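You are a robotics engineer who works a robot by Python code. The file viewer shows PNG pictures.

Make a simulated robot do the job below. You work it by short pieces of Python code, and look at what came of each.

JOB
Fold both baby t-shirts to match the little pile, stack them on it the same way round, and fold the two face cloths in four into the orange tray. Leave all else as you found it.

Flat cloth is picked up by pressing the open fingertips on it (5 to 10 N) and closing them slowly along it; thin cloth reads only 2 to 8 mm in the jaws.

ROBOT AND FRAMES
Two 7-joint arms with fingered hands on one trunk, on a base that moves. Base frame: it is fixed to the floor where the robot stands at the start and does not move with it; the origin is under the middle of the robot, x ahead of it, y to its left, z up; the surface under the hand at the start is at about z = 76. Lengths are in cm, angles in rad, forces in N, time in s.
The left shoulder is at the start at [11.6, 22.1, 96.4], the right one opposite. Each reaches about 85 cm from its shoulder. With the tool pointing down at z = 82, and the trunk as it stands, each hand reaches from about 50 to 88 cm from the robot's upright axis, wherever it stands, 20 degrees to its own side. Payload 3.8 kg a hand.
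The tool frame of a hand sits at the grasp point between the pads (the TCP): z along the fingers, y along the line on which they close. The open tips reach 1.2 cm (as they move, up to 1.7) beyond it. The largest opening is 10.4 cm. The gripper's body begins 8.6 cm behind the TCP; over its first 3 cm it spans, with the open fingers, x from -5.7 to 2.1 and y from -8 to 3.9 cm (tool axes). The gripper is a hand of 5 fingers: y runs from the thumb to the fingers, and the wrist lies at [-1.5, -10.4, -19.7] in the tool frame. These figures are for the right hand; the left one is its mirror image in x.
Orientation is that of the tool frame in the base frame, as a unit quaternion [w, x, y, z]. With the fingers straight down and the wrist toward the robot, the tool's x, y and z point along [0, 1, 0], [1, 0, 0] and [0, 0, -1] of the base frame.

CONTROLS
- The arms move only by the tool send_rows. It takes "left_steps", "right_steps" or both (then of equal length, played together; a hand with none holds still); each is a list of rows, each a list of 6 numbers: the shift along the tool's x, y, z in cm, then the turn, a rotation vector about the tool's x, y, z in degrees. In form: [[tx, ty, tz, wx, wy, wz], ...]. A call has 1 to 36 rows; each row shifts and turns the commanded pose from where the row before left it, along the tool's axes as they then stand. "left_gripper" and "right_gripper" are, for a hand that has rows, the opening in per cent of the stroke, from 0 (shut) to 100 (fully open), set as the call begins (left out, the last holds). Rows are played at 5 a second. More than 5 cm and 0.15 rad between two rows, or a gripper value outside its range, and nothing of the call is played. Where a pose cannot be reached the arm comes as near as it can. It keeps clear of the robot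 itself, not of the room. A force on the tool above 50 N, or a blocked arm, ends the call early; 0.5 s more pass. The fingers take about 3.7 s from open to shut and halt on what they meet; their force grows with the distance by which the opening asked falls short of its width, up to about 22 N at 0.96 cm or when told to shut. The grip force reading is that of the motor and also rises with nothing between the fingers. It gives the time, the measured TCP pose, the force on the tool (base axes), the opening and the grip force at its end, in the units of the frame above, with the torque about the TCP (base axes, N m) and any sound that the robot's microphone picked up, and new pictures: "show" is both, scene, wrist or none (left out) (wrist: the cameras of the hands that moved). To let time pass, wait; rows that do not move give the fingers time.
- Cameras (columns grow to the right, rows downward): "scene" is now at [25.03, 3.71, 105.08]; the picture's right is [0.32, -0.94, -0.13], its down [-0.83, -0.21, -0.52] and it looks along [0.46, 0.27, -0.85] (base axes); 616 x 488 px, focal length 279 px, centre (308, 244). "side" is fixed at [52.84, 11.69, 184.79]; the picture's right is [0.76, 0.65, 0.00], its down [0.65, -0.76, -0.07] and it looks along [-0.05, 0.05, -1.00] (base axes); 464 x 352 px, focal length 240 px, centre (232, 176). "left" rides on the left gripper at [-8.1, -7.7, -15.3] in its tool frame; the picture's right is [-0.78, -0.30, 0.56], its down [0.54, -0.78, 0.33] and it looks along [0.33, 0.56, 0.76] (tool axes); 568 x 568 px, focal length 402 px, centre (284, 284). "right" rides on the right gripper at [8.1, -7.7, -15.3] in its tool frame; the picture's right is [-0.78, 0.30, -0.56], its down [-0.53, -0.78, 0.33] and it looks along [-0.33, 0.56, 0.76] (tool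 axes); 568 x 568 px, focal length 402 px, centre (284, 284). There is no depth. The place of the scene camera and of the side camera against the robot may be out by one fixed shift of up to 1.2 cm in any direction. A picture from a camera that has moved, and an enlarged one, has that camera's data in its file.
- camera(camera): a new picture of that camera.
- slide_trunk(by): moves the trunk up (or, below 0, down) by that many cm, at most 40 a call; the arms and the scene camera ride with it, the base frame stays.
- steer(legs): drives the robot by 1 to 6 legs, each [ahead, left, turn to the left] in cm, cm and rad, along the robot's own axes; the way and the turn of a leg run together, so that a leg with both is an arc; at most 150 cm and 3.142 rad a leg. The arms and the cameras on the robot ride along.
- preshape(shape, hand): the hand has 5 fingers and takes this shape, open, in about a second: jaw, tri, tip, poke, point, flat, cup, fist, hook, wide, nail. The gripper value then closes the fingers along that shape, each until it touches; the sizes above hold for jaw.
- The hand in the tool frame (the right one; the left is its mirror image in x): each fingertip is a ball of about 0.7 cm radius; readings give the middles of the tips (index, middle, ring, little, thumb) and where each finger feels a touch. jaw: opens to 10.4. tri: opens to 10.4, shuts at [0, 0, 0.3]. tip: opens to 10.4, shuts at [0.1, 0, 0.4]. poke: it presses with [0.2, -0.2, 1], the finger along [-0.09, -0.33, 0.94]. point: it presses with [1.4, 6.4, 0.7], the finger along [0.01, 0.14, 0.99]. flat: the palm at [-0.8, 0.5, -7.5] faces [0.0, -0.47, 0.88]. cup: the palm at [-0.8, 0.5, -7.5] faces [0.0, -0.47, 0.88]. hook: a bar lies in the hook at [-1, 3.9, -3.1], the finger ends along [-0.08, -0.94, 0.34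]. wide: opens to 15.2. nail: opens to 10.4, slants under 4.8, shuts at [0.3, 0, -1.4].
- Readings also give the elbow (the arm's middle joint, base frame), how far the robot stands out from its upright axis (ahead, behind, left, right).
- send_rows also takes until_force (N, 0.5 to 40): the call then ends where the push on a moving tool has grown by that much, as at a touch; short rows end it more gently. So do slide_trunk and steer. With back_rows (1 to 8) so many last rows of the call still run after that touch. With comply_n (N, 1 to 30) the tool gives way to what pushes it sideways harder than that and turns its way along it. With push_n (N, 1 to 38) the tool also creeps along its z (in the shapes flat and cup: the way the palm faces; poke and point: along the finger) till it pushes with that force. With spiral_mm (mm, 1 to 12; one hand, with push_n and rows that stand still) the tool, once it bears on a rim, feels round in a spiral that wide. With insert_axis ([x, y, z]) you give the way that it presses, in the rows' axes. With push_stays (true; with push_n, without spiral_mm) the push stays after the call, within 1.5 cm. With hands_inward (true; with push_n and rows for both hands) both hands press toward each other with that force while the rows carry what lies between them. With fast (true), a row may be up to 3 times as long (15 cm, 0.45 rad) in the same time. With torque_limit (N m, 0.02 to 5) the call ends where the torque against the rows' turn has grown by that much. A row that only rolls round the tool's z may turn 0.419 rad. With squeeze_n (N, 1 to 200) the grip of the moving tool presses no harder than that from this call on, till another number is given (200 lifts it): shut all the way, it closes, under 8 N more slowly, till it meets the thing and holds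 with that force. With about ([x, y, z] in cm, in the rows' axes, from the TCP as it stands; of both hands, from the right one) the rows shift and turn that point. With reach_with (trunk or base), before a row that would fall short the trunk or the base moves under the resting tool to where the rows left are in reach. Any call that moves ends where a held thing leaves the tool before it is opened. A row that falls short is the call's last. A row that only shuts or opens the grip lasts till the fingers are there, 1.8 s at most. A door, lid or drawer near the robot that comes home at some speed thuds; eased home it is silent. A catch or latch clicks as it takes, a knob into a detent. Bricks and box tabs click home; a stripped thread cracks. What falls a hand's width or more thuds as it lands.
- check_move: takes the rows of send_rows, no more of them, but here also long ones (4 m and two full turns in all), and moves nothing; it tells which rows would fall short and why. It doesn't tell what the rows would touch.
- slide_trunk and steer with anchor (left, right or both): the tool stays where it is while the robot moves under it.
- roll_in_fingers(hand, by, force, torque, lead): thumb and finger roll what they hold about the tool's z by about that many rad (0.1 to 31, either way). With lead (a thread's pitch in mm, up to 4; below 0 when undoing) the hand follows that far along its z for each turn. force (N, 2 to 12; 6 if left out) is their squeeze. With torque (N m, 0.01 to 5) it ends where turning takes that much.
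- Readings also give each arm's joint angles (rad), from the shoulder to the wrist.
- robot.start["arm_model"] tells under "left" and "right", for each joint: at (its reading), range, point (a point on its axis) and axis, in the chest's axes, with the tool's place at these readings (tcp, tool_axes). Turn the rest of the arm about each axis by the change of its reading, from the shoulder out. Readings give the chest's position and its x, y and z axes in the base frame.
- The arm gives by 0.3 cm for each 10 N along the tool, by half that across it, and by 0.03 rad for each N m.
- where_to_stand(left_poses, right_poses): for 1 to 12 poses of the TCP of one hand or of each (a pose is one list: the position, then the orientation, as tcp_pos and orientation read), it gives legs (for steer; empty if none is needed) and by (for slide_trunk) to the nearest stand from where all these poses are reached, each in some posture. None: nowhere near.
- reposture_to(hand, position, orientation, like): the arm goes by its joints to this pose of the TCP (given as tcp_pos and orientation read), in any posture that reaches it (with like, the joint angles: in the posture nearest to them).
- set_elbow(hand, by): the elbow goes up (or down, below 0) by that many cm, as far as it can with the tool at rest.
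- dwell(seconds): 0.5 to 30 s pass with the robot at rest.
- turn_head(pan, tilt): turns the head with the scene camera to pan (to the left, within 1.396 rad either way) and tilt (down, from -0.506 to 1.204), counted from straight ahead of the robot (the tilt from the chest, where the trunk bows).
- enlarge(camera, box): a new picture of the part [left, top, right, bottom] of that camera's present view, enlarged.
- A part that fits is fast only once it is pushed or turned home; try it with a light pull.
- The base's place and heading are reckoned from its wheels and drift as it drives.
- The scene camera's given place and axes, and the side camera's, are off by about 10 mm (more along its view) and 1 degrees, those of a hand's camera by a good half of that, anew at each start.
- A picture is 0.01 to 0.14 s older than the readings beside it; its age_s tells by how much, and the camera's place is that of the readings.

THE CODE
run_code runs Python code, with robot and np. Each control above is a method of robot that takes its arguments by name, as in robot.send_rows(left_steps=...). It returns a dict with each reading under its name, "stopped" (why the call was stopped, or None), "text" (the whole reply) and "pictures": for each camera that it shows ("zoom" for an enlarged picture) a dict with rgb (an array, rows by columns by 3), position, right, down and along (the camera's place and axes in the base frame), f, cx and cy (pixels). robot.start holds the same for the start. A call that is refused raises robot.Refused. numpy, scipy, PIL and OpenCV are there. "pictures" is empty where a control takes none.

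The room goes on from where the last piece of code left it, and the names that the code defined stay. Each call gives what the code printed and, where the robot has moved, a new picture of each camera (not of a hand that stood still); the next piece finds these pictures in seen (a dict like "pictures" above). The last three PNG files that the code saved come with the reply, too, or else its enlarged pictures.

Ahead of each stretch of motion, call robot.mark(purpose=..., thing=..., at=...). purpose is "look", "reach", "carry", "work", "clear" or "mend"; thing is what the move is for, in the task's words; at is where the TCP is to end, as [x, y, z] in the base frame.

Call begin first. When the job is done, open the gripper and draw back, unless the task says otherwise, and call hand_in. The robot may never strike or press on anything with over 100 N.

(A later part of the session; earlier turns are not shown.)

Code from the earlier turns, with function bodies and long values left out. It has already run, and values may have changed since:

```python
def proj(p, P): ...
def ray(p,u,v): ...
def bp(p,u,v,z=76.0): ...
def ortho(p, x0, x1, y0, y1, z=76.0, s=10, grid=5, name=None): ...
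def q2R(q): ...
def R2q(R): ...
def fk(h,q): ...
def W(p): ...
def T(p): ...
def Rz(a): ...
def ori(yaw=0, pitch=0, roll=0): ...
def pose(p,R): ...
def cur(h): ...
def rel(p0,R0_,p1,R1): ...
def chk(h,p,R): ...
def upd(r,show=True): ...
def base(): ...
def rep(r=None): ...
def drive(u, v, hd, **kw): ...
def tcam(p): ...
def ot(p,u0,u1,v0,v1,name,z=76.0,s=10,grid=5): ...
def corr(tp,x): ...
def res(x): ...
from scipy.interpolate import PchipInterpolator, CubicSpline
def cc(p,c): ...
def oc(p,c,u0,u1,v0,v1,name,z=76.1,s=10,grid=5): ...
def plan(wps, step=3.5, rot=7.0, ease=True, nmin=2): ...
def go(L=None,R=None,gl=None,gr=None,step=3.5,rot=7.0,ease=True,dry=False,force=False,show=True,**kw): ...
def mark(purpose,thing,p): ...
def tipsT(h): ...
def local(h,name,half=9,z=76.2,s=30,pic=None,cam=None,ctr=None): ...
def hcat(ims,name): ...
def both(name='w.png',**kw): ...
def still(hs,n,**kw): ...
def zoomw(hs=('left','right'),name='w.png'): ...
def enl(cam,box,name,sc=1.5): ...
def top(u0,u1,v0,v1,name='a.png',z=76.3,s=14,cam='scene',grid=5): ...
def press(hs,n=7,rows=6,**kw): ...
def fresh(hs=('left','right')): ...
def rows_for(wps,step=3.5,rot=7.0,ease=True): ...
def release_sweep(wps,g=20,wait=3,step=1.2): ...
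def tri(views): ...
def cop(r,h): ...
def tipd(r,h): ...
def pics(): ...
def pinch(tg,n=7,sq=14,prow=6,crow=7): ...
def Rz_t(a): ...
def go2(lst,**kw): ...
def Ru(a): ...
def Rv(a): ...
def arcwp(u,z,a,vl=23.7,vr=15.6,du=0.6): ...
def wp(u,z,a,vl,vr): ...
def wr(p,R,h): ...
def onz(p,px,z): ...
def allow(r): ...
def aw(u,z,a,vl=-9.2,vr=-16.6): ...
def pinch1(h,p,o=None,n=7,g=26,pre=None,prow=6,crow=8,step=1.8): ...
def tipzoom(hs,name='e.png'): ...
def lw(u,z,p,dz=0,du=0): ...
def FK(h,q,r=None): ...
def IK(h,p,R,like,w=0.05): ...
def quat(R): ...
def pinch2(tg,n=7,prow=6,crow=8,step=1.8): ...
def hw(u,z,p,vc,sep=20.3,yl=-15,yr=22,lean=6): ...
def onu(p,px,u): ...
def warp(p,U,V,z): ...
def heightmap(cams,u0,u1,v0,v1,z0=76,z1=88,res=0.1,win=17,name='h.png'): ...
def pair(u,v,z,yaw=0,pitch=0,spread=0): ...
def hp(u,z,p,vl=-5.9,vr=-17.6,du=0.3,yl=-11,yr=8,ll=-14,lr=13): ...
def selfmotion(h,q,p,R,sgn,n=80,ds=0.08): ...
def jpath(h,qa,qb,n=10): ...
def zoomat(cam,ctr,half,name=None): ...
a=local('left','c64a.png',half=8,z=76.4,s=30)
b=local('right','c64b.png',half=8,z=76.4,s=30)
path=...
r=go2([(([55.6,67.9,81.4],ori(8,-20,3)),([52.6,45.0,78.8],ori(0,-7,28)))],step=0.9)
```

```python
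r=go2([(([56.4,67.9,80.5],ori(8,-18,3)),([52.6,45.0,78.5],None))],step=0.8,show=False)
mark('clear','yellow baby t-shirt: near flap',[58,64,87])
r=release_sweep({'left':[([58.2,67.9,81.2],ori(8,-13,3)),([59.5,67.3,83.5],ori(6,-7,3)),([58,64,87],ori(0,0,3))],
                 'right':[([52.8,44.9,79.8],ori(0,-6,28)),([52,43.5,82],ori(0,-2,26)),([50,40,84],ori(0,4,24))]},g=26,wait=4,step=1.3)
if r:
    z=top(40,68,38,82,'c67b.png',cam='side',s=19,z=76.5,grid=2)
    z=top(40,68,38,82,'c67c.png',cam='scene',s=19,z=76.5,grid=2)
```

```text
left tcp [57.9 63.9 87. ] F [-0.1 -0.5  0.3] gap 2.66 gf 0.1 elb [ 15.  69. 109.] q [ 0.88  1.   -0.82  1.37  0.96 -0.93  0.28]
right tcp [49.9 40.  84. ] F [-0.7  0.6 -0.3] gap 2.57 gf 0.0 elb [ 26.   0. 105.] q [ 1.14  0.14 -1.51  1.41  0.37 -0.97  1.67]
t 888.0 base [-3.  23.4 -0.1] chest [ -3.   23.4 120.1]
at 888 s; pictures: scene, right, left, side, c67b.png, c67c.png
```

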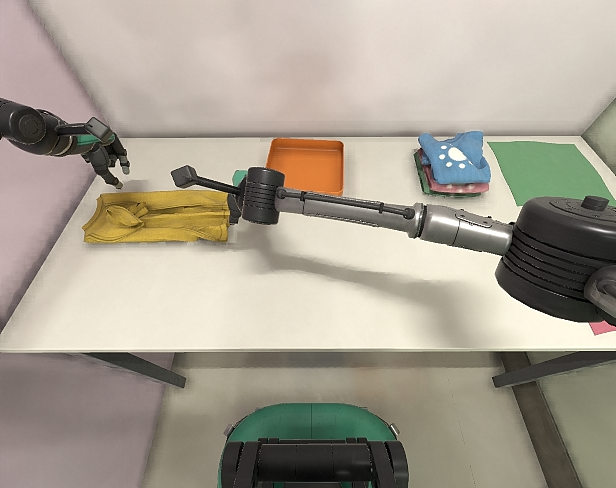

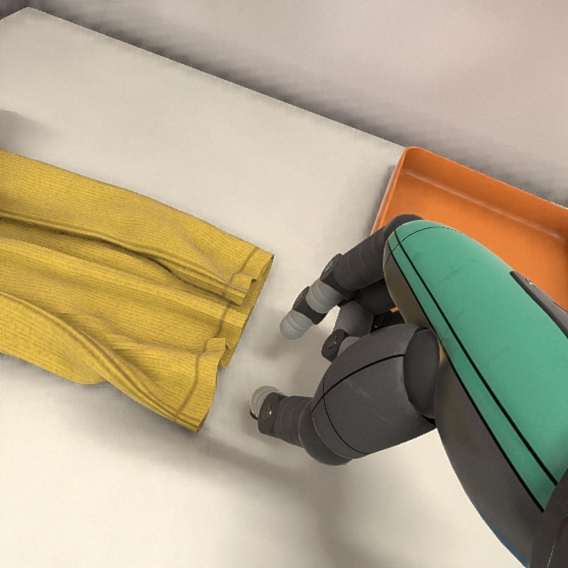

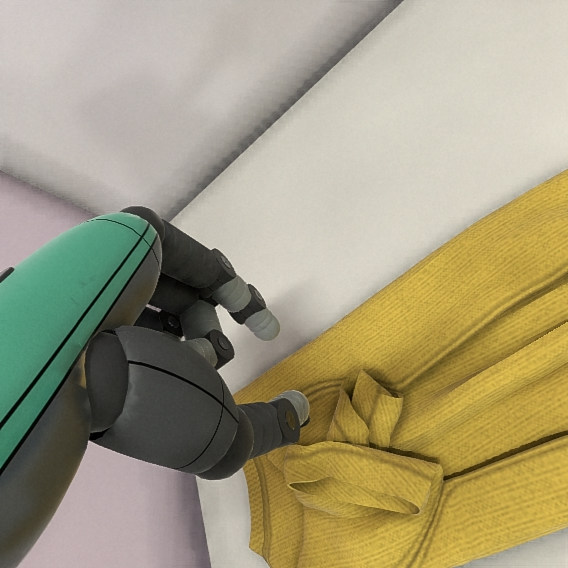

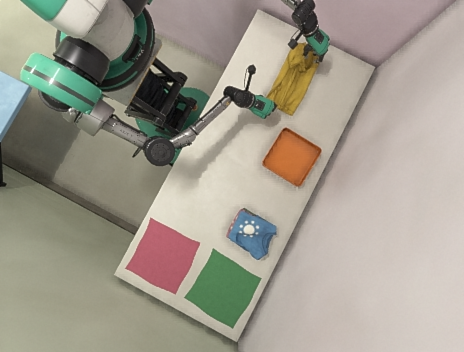

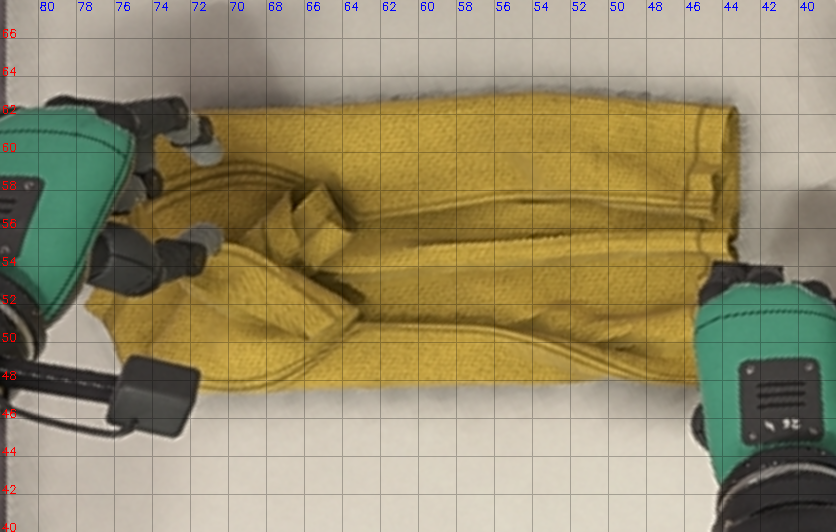

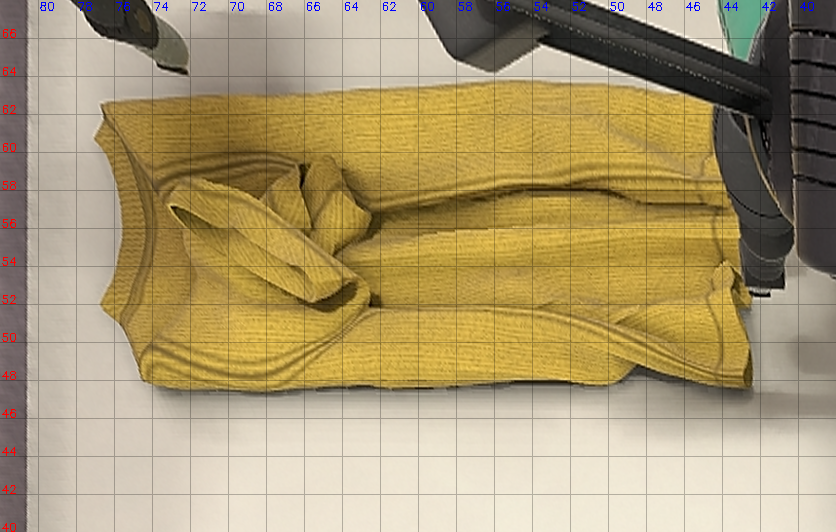

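```python
mark('work','yellow baby t-shirt: turn near cuff and hem corner in',[62,69,80.2])
path=[(([53,67.5,85],ori(4,8,3)),([47.5,43.5,81.8],ori(0,16,20))),
      (([51.8,69.0,80.4],ori(6,12,3)),([47.7,45.0,79.0],ori(0,20,18))),
      (([55,69.0,80.3],ori(6,12,3)),([50.8,45.0,79.3],ori(0,20,18))),
      (([58.5,69.0,80.2],ori(6,12,3)),([54,45.0,79.7],ori(0,20,19))),
      (([61.5,69.0,80.2],ori(6,12,3)),([56.8,45.0,79.8],ori(0,20,20)))]
r=go2(path,step=1.4,gl=42,gr=45)
if r:
    z=top(40,68,38,82,'c68b.png',cam='side',s=19,z=76.5,grid=2)
    z=top(40,68,38,82,'c68c.png',cam='scene',s=19,z=76.5,grid=2)
```

```text
left tcp [61.5 69.  80.2] F [ 0.4 -0.5  0.9] gap 4.21 gf 0.0 elb [ 15.  67. 106.] q [ 0.81  0.9  -0.84  1.09  0.82 -0.53  0.34]
right tcp [56.9 44.9 79.8] F [-1.1  0.7 -0.8] gap 4.43 gf 0.1 elb [ 24.  11. 104.] q [ 1.06 -0.23 -1.54  0.78 -0.07 -0.74  1.79]
t 891.9 base [-3.  23.4 -0.1] chest [ -3.   23.5 120.1]
at 892 s; pictures: scene, right, left, side, c68b.png, c68c.png
```

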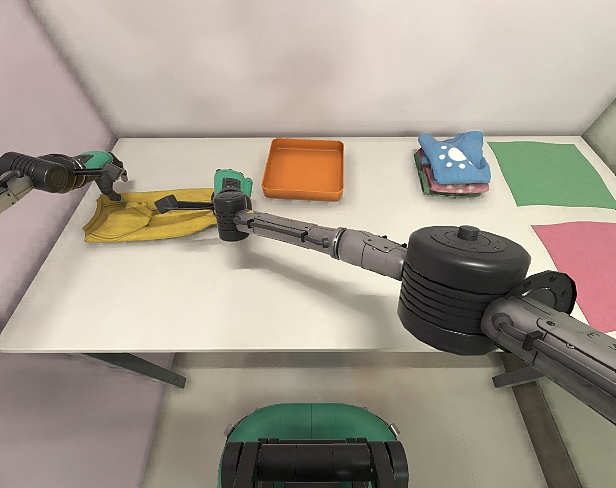

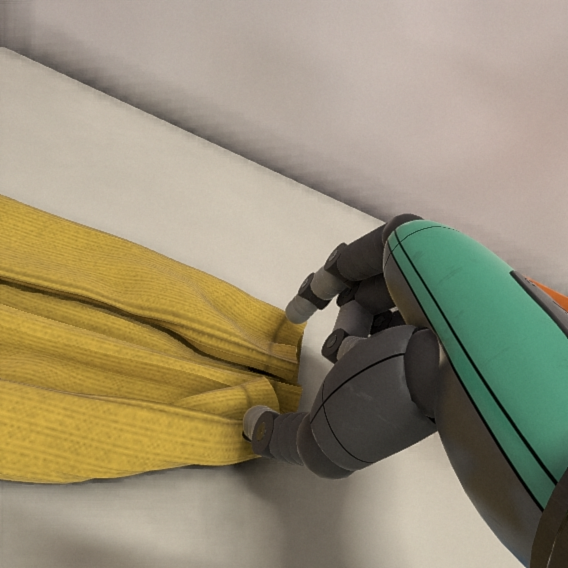

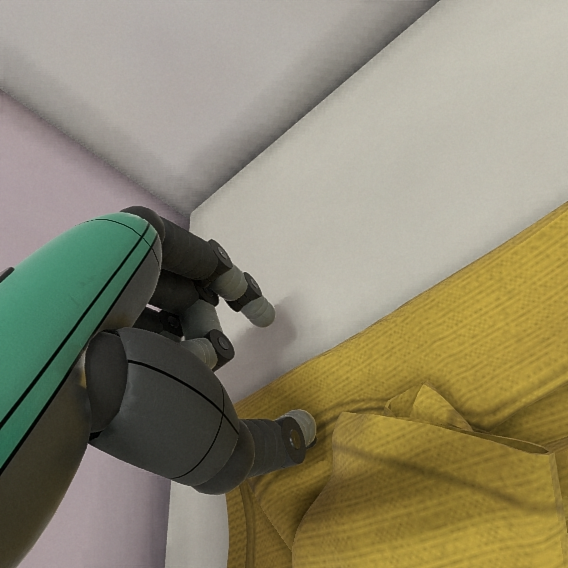

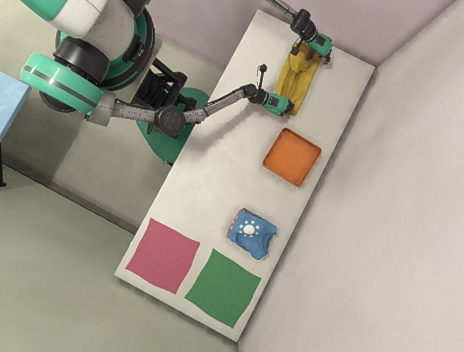

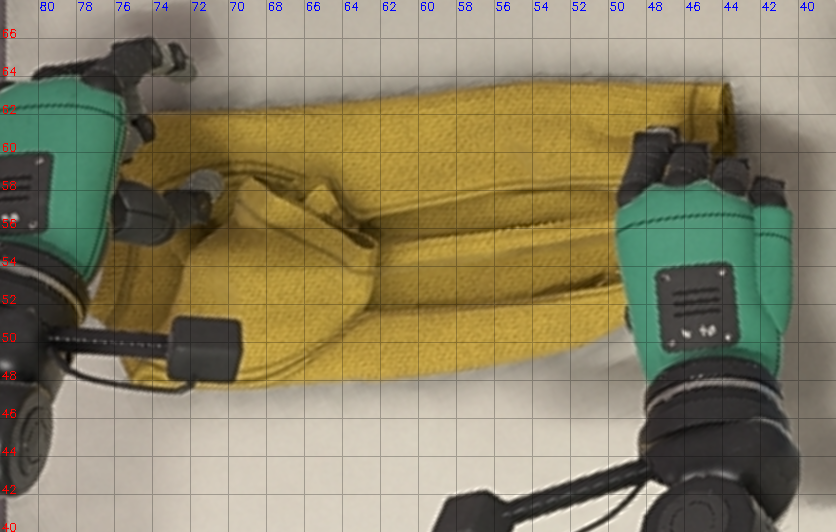

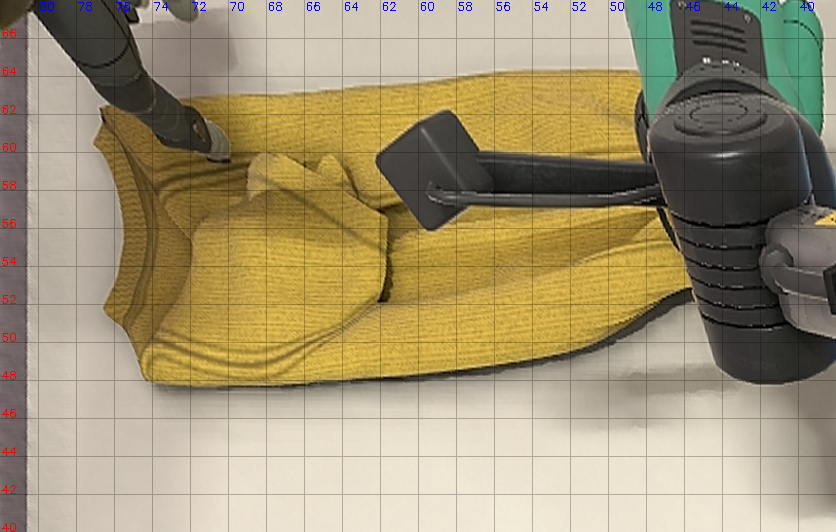

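```python
from scipy.interpolate import CubicSpline
def trail(pts,th0,Lp=22,Lt=31,plot=None):
    pts=np.array(pts,float); s=np.r_[0,np.cumsum(np.linalg.norm(np.diff(pts,axis=0),axis=1))]
    ss=np.union1d(np.linspace(0,s[-1],400),s); P=PchipInterpolator(s,pts)(ss)
    th=np.radians(th0); out=[]
    for i in range(len(ss)):
        if i:
            d=P[i]-P[i-1]; th+=(-np.sin(th)*d[0]+np.cos(th)*d[1])/Lp
        if np.min(np.abs(s-ss[i]))<1e-9:
            a=np.array([np.cos(th),np.sin(th)]); l=np.array([-a[1],a[0]]); t=P[i]-Lt*a
            out.append(np.degrees(th)); print(P[i].round(1),'th',round(np.degrees(th)),'tail L',(t+7*l).round(0),'R',(t-7*l).round(0))
    return out
H=[(57,46.5),(52,39),(39.5,17.5),(37,3),(36.5,-10),(39,-17.5),(45,-19.5),(52,-17),(56,-14.5),(68,-13),(75,-11.7)]
th=trail(H,-87)
```

```text
[57.  46.5] th -87 tail L [62. 78.] R [48. 77.]
[52. 39.] th -99 tail L [64. 69.] R [50. 71.]
[39.5 17.5] th -112 tail L [58. 44.] R [45. 49.]
[37.  3.] th -106 tail L [52. 31.] R [39. 35.]
[ 36.5 -10. ] th -100 tail L [49. 19.] R [35. 22.]
[ 39.  -17.5] th -91 tail L [47. 13.] R [33. 14.]
[ 45.  -19.5] th -76 tail L [44. 12.] R [31.  9.]
[ 52. -17.] th -56 tail L [41. 13.] R [29.  5.]
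[ 56.  -14.5] th -44 tail L [39. 12.] R [29.  2.]
[ 68. -13.] th -24 tail L [43.  6.] R [37. -7.]
[ 75.  -11.7] th -15 tail L [47.  3.] R [ 43. -11.]
at 892 s; pictures: none, as the robot has not moved
```

```python
def trail2(pts,th0,off=4.5,Lp=22,Lt=31,start=2):
    pts=np.array(pts,float); s=np.r_[0,np.cumsum(np.linalg.norm(np.diff(pts,axis=0),axis=1))]
    ss=np.union1d(np.linspace(0,s[-1],400),s); P=PchipInterpolator(s,pts)(ss); th=np.radians(th0); out=[]
    for i in range(len(ss)):
        if i:
            d=P[i]-P[i-1]; o=off if ss[i]>s[start] else 0
            th+=((-np.sin(th)*d[0]+np.cos(th)*d[1])+o/Lp*(np.cos(th)*d[0]+np.sin(th)*d[1]))/Lp
        if np.min(np.abs(s-ss[i]))<1e-9:
            a=np.array([np.cos(th),np.sin(th)]); l=np.array([-a[1],a[0]]); t=P[i]-Lt*a
            out.append(np.degrees(th)); print(P[i].round(1),'th',round(np.degrees(th)),'tail L',(t+7*l).round(0),'R',(t-7*l).round(0))
    return out
H=[(57,46.5),(52,39),(43.5,17),(40,2),(39,-10),(41,-18),(47,-20.5),(53.5,-18.5),(56.5,-16),(66,-15),(75,-11.7)]
th=trail2(H,-87)
```

```text
[57.  46.5] th -87 tail L [62. 78.] R [48. 77.]
[52. 39.] th -99 tail L [64. 69.] R [50. 71.]
[43.5 17. ] th -106 tail L [59. 45.] R [45. 49.]
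[40.  2.] th -98 tail L [51. 32.] R [38. 34.]
[ 39. -10.] th -92 tail L [47. 21.] R [33. 21.]
[ 41. -18.] th -83 tail L [44. 14.] R [30. 12.]
[ 47.  -20.5] th -67 tail L [41. 11.] R [28.  5.]
[ 53.5 -18.5] th -49 tail L [38.  9.] R [28.  0.]
[ 56.5 -16. ] th -39 tail L [37.  9.] R [28. -2.]
[ 66. -15.] th -20 tail L [39.  2.] R [ 34. -11.]
[ 75.  -11.7] th -3 tail L [44. -3.] R [ 44. -17.]
at 892 s; pictures: none, as the robot has not moved
```

```python
mark('reach','yellow baby t-shirt: hem end of the strip',[61,47,78.5])
path=[(([61,68,83.5],ori(0,10,0)),([56.3,44.8,82.3],ori(0,18,21))),
      (([57,60,87],ori(-25,4,-9)),([48,43,85],ori(-18,8,23))),
      (([51.5,48,85],ori(-55,0,-18)),([40.5,44,84],ori(-40,0,24)))]
r=go2(path,step=2.5,gl=31,gr=31)
if r:
    r=drive(7.5,24.0,0)
    print(allow(r)); fresh()
    z=top(40,68,36,82,'c69b.png',cam='side',s=19,z=76.5,grid=2)
    a=local('left','c69l.png',half=10,z=77,s=24,ctr=[57,48,0]); b=local('right','c69r.png',half=10,z=77,s=24,ctr=[57,48,0]); hcat([a,b],'c69.png')
    z=top(40,68,36,82,'c69c.png',cam='scene',s=19,z=76.5,grid=2)
```

```text
left tcp [51.6 48.1 85. ] F [ 0.1 -0.3  0.3] gap 3.44 gf 0.1 elb [ 19.  65. 107.] q [ 0.94  0.78 -0.85  1.15  1.73 -1.25 -0.78]
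right tcp [40.5 44.  83.9] F [-0.6  0.5 -0.4] gap 3.1 gf 0.0 elb [ 22.  11. 102.] q [ 0.97 -0.22 -1.51  1.33  0.11 -1.7   2.3 ]
t 895.0 base [-3.  23.4 -0.1] chest [ -3.   23.5 120.1]
left tcp [62.3 48.8 84.8] F [ 0.  -0.4  0.2] gap 3.44 gf 0.1 elb [ 30.  65. 107.] q [ 0.94  0.78 -0.85  1.15  1.73 -1.25 -0.78]
right tcp [51.1 44.7 83.8] F [-0.6  0.5 -0.4] gap 3.1 gf 0.1 elb [ 33.  11. 102.] q [ 0.97 -0.22 -1.51  1.33  0.11 -1.7   2.3 ]
t 896.9 base [ 7.9 24.3 -0.3] chest [  7.8  24.1 120.1]
[]
at 897 s; pictures: scene, right, left, side, c69r.png, c69.png, c69c.png
```

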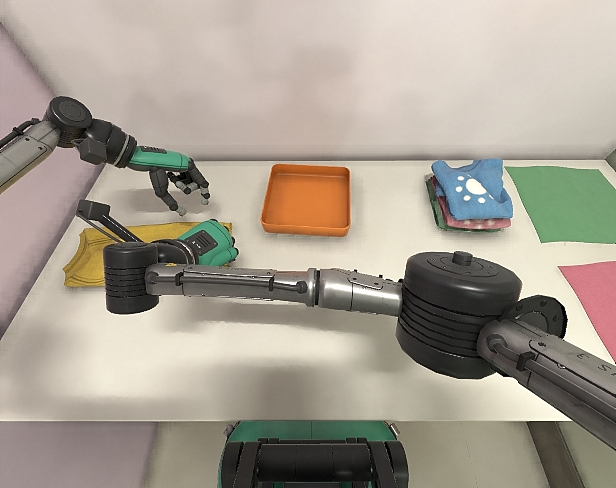

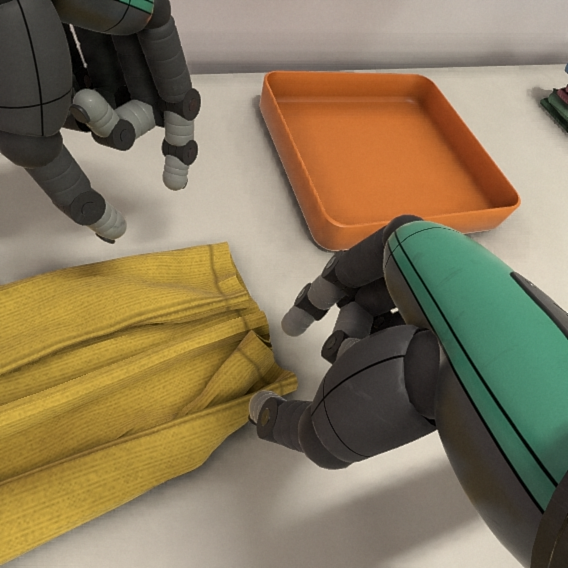

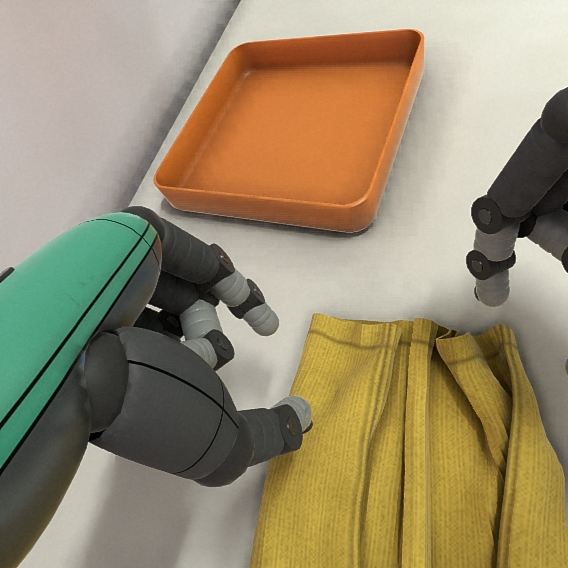

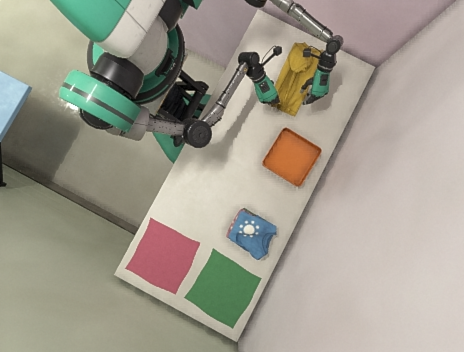

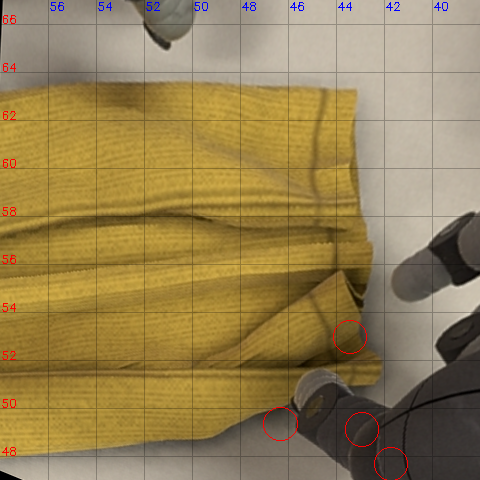

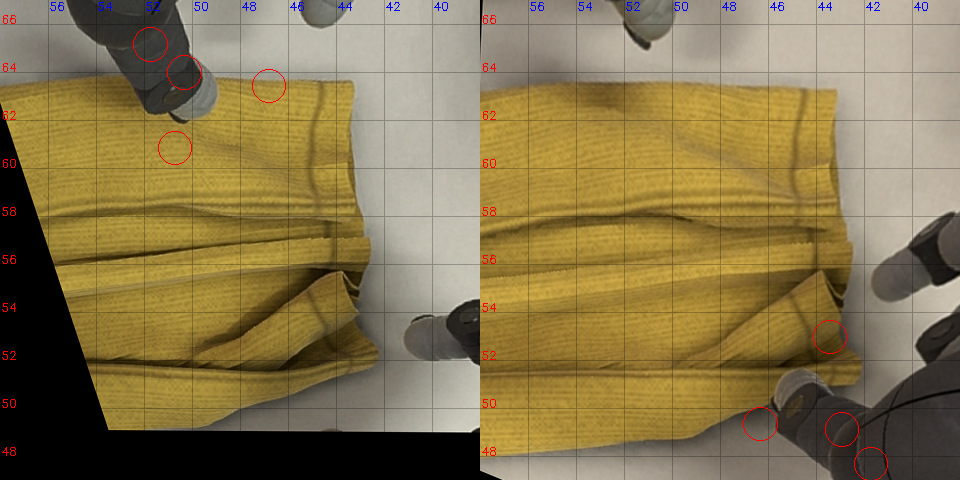

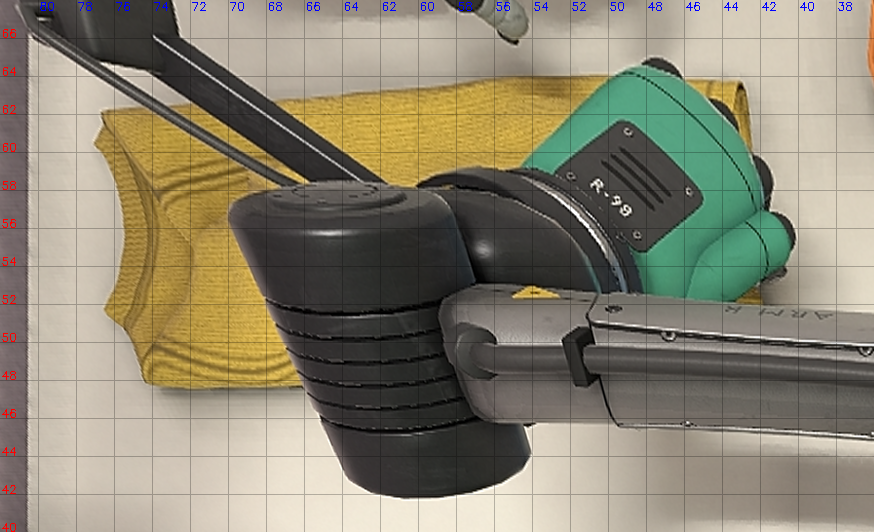

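```python
r=pinch2({'left':[([61.9,47.5,81.5],ori(-60,0,-17)),([61.6,47.3,78.4],ori(-62,0,-17))],'right':[([51.4,46.3,81.5],ori(-41,0,22)),([51.6,46.6,78.3],ori(-42,0,22))]},n=7,prow=6,crow=9)
fresh()
a=local('left','c70l.png',half=10,z=77,s=24,ctr=[57,48,0]); b=local('right','c70r.png',half=10,z=77,s=24,ctr=[57,48,0]); hcat([a,b],'c70.png')
```

```text
['left : [0.349, -2.967]', 'right : [0.0, -3.491]']
left pressed [61.2 47.1 77.6] [0.4, -2.3, 7.1] 2.38
right pressed [51.7 46.8 77.7] [0.1, 4.4, 5.7] 3.22
left shut d [1.49 6.14] gap 1.1 gf 22.0 [61.  47.  77.4] 904.3
right shut d [1.42 6.49] gap 0.0 gf 22.2 [51.7 46.9 77.7] 904.3
at 905 s; pictures: scene, right, left, side, c70l.png, c70r.png, c70.png
```

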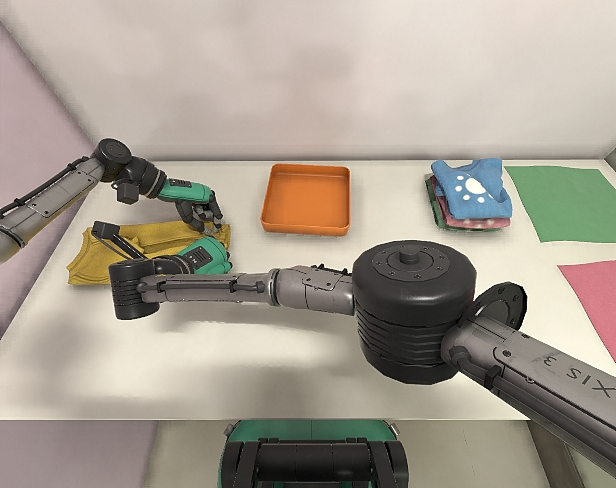

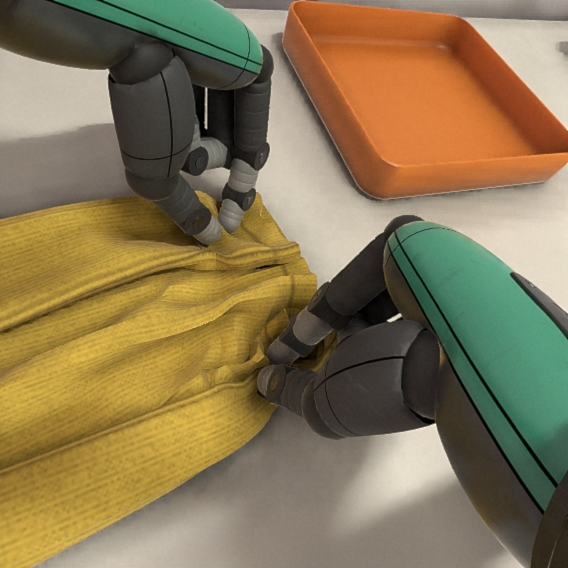

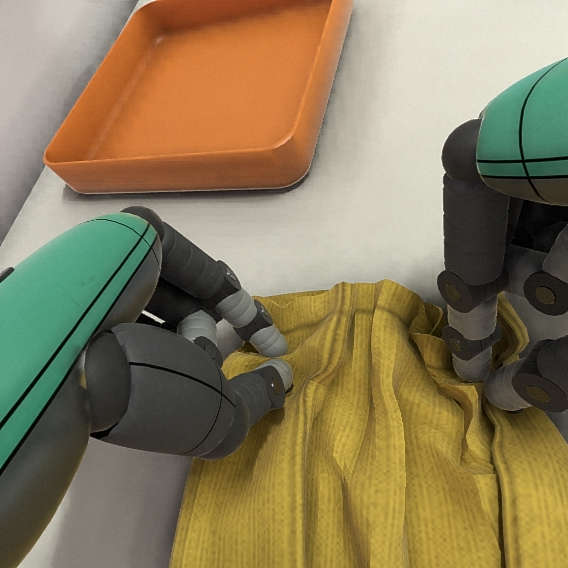

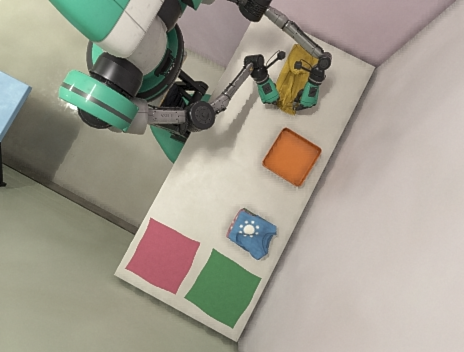

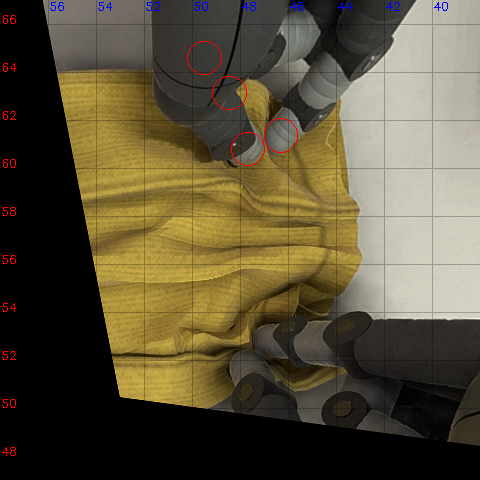

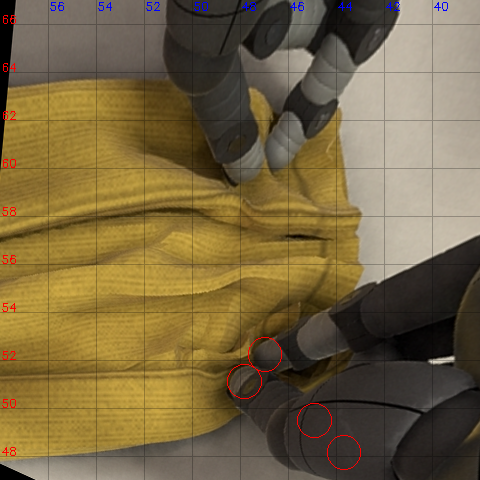

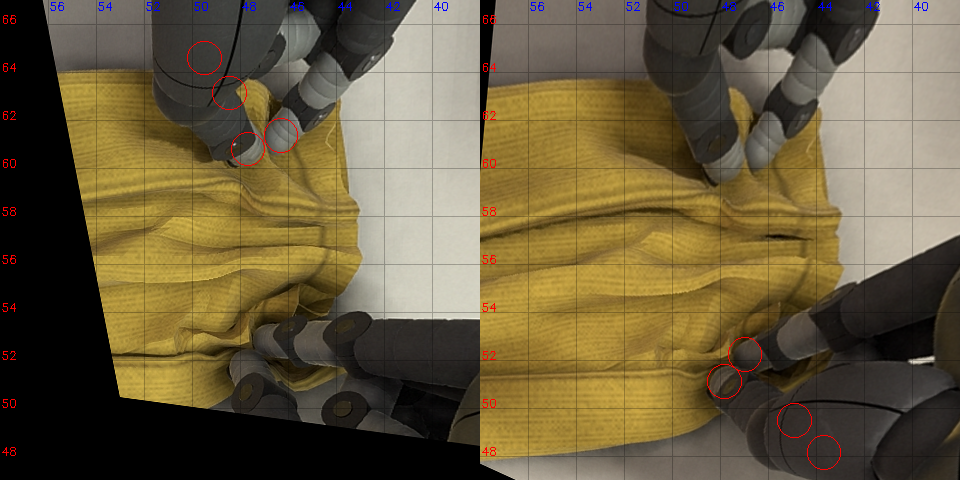

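```python
mark('carry','yellow baby t-shirt: hem round to the pile',[74,-6.5,86])
def pair2(u,v,z,th,sep=10.6,pitch=0,k=0.75,ll=-17,lr=22):
    t=np.radians(th); l=np.array([-np.sin(t),np.cos(t),0]); c=np.array([u,v,z]); dy=k*(max(th,-90)+90)
    return (c+l*sep/2,ori(-62+dy,pitch,ll)),(c-l*sep/2,ori(-42+dy,pitch,lr))
r=go2([pair2(56.2,46.3,79,-90,9.8),pair2(53.5,42.5,79.6,-93),pair2(50,38,79.6,-97)],step=1.3)
print(tipd(r,'left'),tipd(r,'right'))
z=top(30,70,26,82,'c71b.png',cam='side',s=15,z=76.5,grid=5)
```

```text
left tcp [55.2 37.4 79.2] F [0.3 0.  0.3] gap 0.77 gf 21.9 elb [ 27.  64. 103.] q [ 0.77  0.74 -0.92  1.45  1.58 -1.09 -0.64]
right tcp [44.8 38.6 79.2] F [-0.3  0.8 -0.5] gap 0.0 gf 22.2 elb [32.  6. 99.] q [ 0.87 -0.04 -1.62  1.59  0.07 -1.82  2.44]
t 907.7 base [ 7.9 24.3 -0.3] chest [  7.7  24.1 120.1]
[1.54 6.14] [1.37 6.31]
at 908 s; pictures: scene, right, left, side, c71b.png
```

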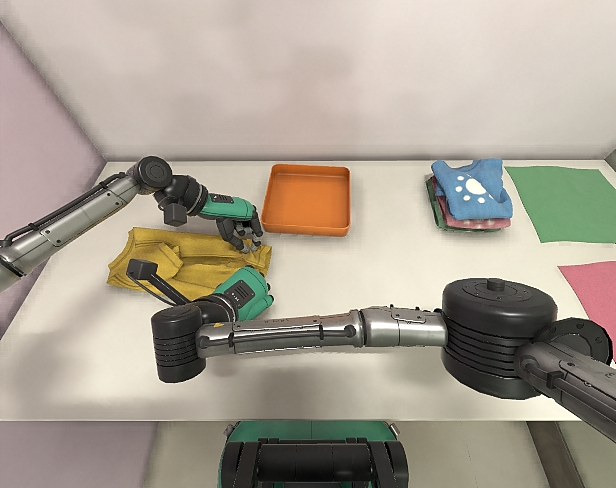

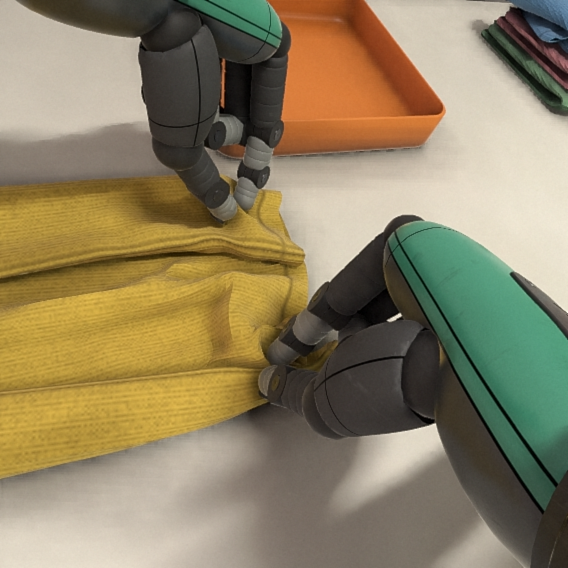

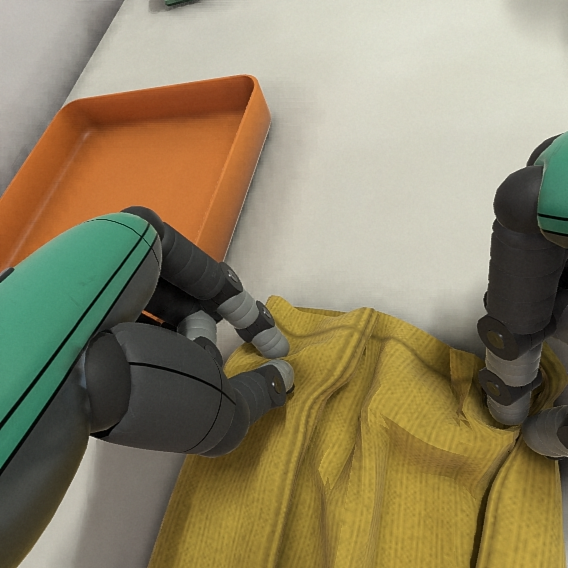

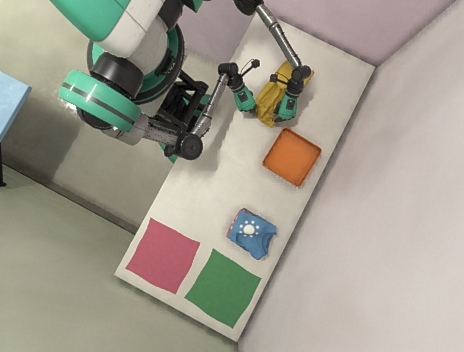

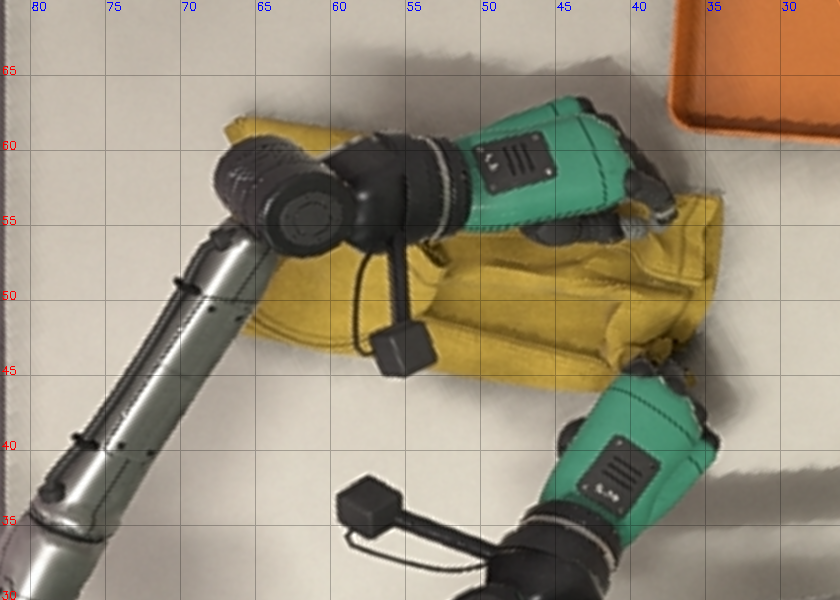

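```python
r=drive(-0.5,3.0,0)
print(tipd(r,'left'),tipd(r,'right')); fresh()
z=top(24,70,5,55,'c72b.png',cam='side',s=15,z=76.5,grid=5)
```

```text
left tcp [47.2 16.7 79.3] F [ 0.2 -0.1  0.4] gap 0.76 gf 22.2 elb [ 19.  43. 103.] q [ 0.77  0.74 -0.92  1.45  1.58 -1.09 -0.64]
right tcp [36.7 17.8 79.3] F [-0.5  0.3 -0.5] gap 0.0 gf 22.4 elb [ 24. -15.  99.] q [ 0.87 -0.04 -1.63  1.59  0.07 -1.81  2.43]
t 910.7 base [-0.4  2.9  0.5] chest [ -0.4   2.9 120.1]
[1.54 6.14] [1.37 6.31]
at 911 s; pictures: scene, right, left, side, c72b.png
```

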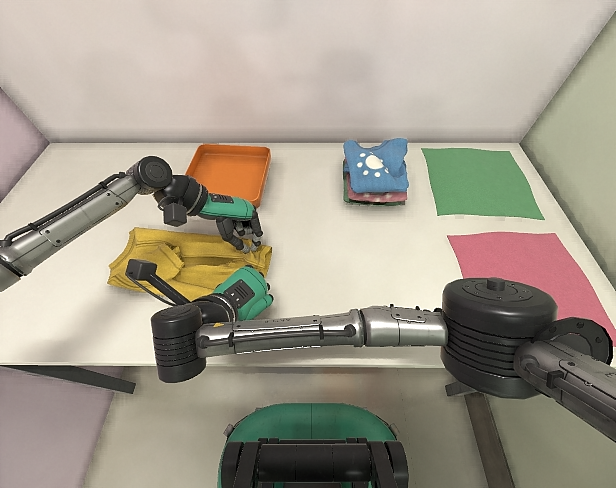

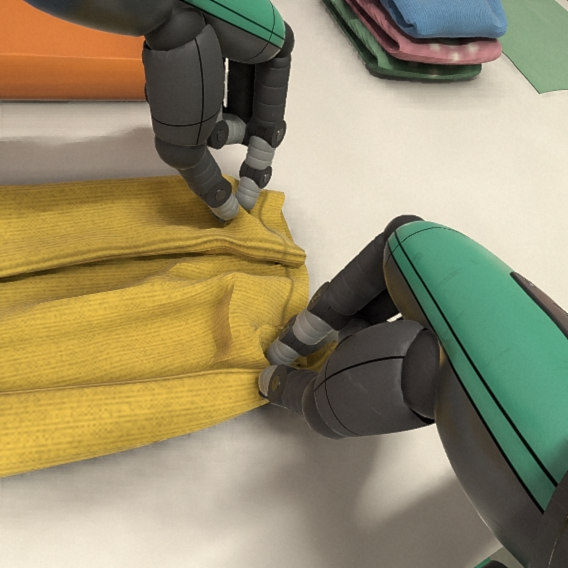

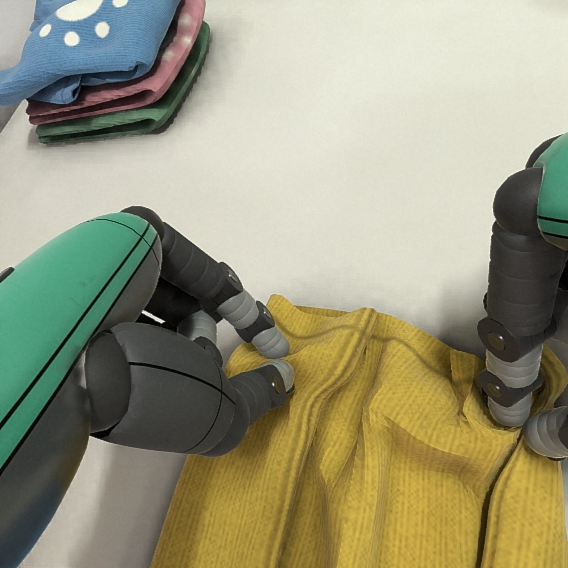

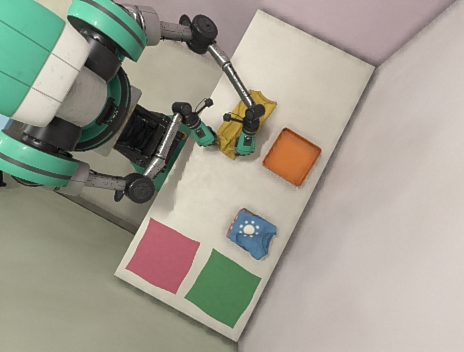

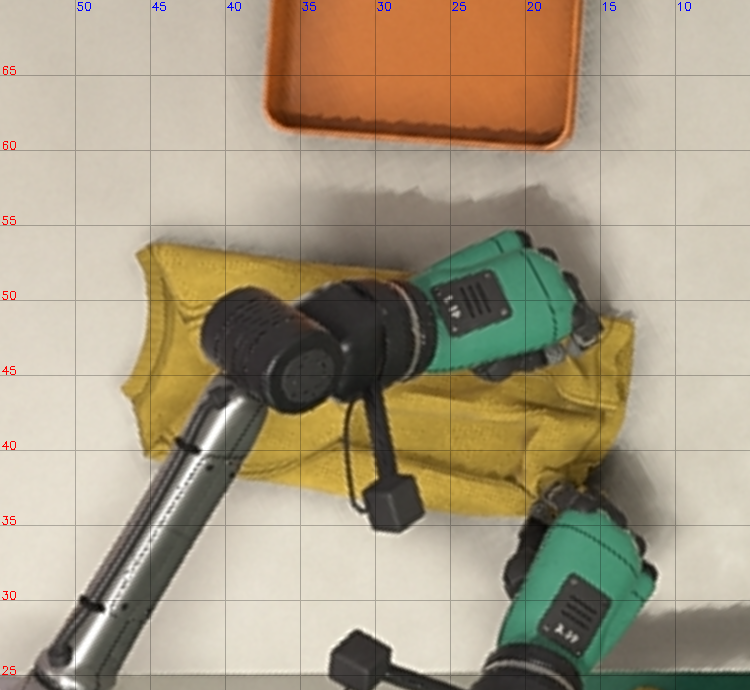

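```python
r=go2([pair2(42,5,79.4,-88),pair2(43.5,-5,79.4,-74),pair2(46.5,-11.5,79.5,-56,lr=21),pair2(50,-14,79.8,-37,lr=20),pair2(52,-13.8,80.6,-18,lr=19,pitch=3)],step=2.0,rot=4.5)
if r:
    print(tipd(r,'left'),tipd(r,'right'))
    z=top(18,70,-30,20,'c73b.png',cam='side',s=15,z=76.5,grid=5)
    z=top(18,70,-30,20,'c73c.png',cam='scene',s=15,z=76.5,grid=5)
```

```text
left tcp [53.7 -8.7 80.5] F [ 0.2 -0.7  0.3] gap 0.76 gf 22.4 elb [23. 26. 98.] q [ 0.78  0.11 -1.05  1.37  0.25 -0.99  1.02]
right tcp [ 50.4 -18.8  80.6] F [-0.6  0.5 -0.7] gap 0.0 gf 22.4 elb [ 18. -44. 116.] q [ 1.5   1.15 -2.01  1.77  1.04 -0.26  0.88]
t 916.3 base [-0.4  3.   0.5] chest [ -0.3   3.  120.1]
[1.52 6.11] [1.37 6.31]
at 916 s; pictures: scene, right, left, side, c73b.png, c73c.png
```

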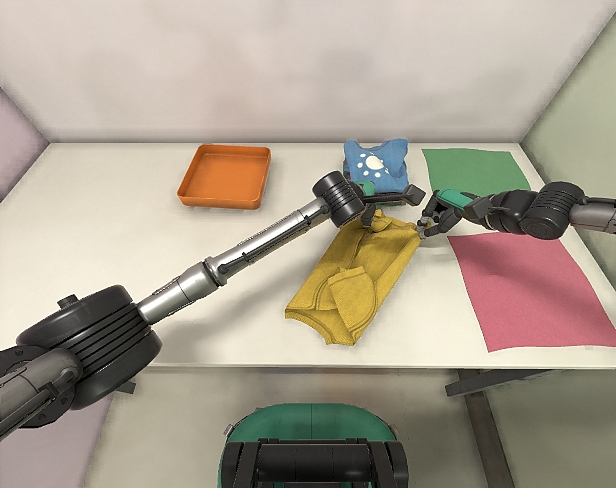

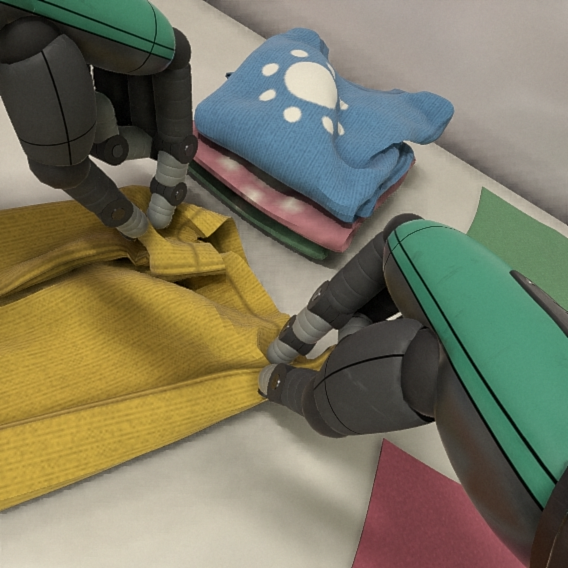

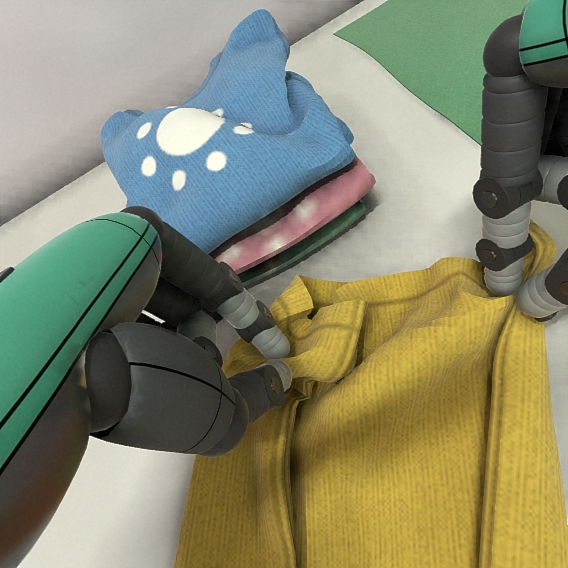

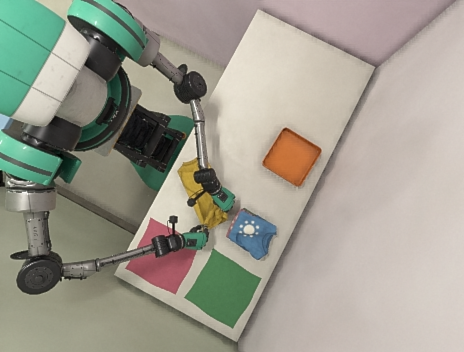

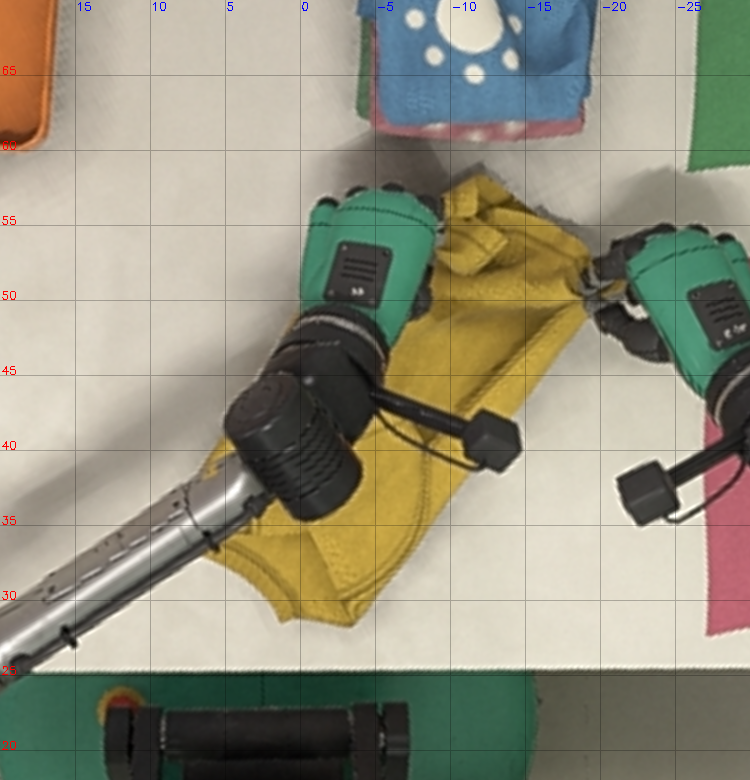

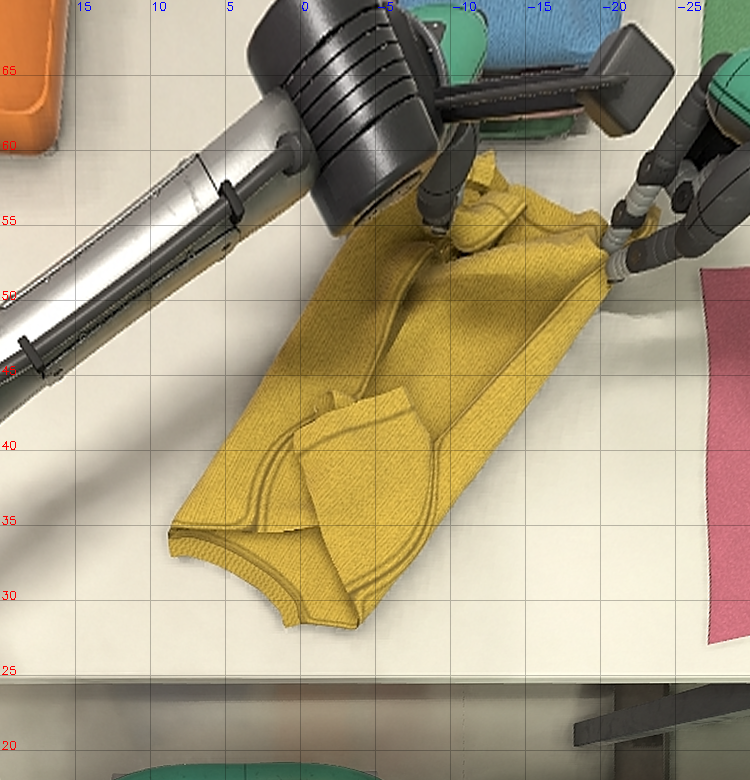

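```python
r=go2([pair2(53,-15.5,84,-12,lr=18,pitch=7),pair2(55,-16.5,89.5,-5,lr=17,pitch=14)],step=1.5,rot=4)
print(tipd(r,'left'),tipd(r,'right'))
z=top(24,70,-30,16,'c74c.png',cam='scene',s=15,z=76.5,grid=5)
ctr=[69,-11.5,83]
za=zoomat('left',ctr,12,'c74a.png'); zb=zoomat('right',ctr,12,'c74b.png')
```

```text
left tcp [ 55.5 -11.2  89.5] F [-0.2  0.   0.7] gap 0.76 gf 22.4 elb [24. 23. 99.] q [ 0.83  0.02 -1.06  1.48 -0.03 -1.18  1.24]
right tcp [ 54.6 -21.8  89.6] F [-0.7  0.6 -0.9] gap 0.0 gf 22.2 elb [ 16. -46. 118.] q [ 1.57  1.25 -1.89  1.72  1.97 -0.29 -0.21]
t 918.6 base [-0.4  3.   0.5] chest [ -0.3   3.  120.1]
[1.62 6.11] [1.37 6.31]
at 920 s; pictures: scene, right, left, side, c74c.png, c74a.png, c74b.png
```

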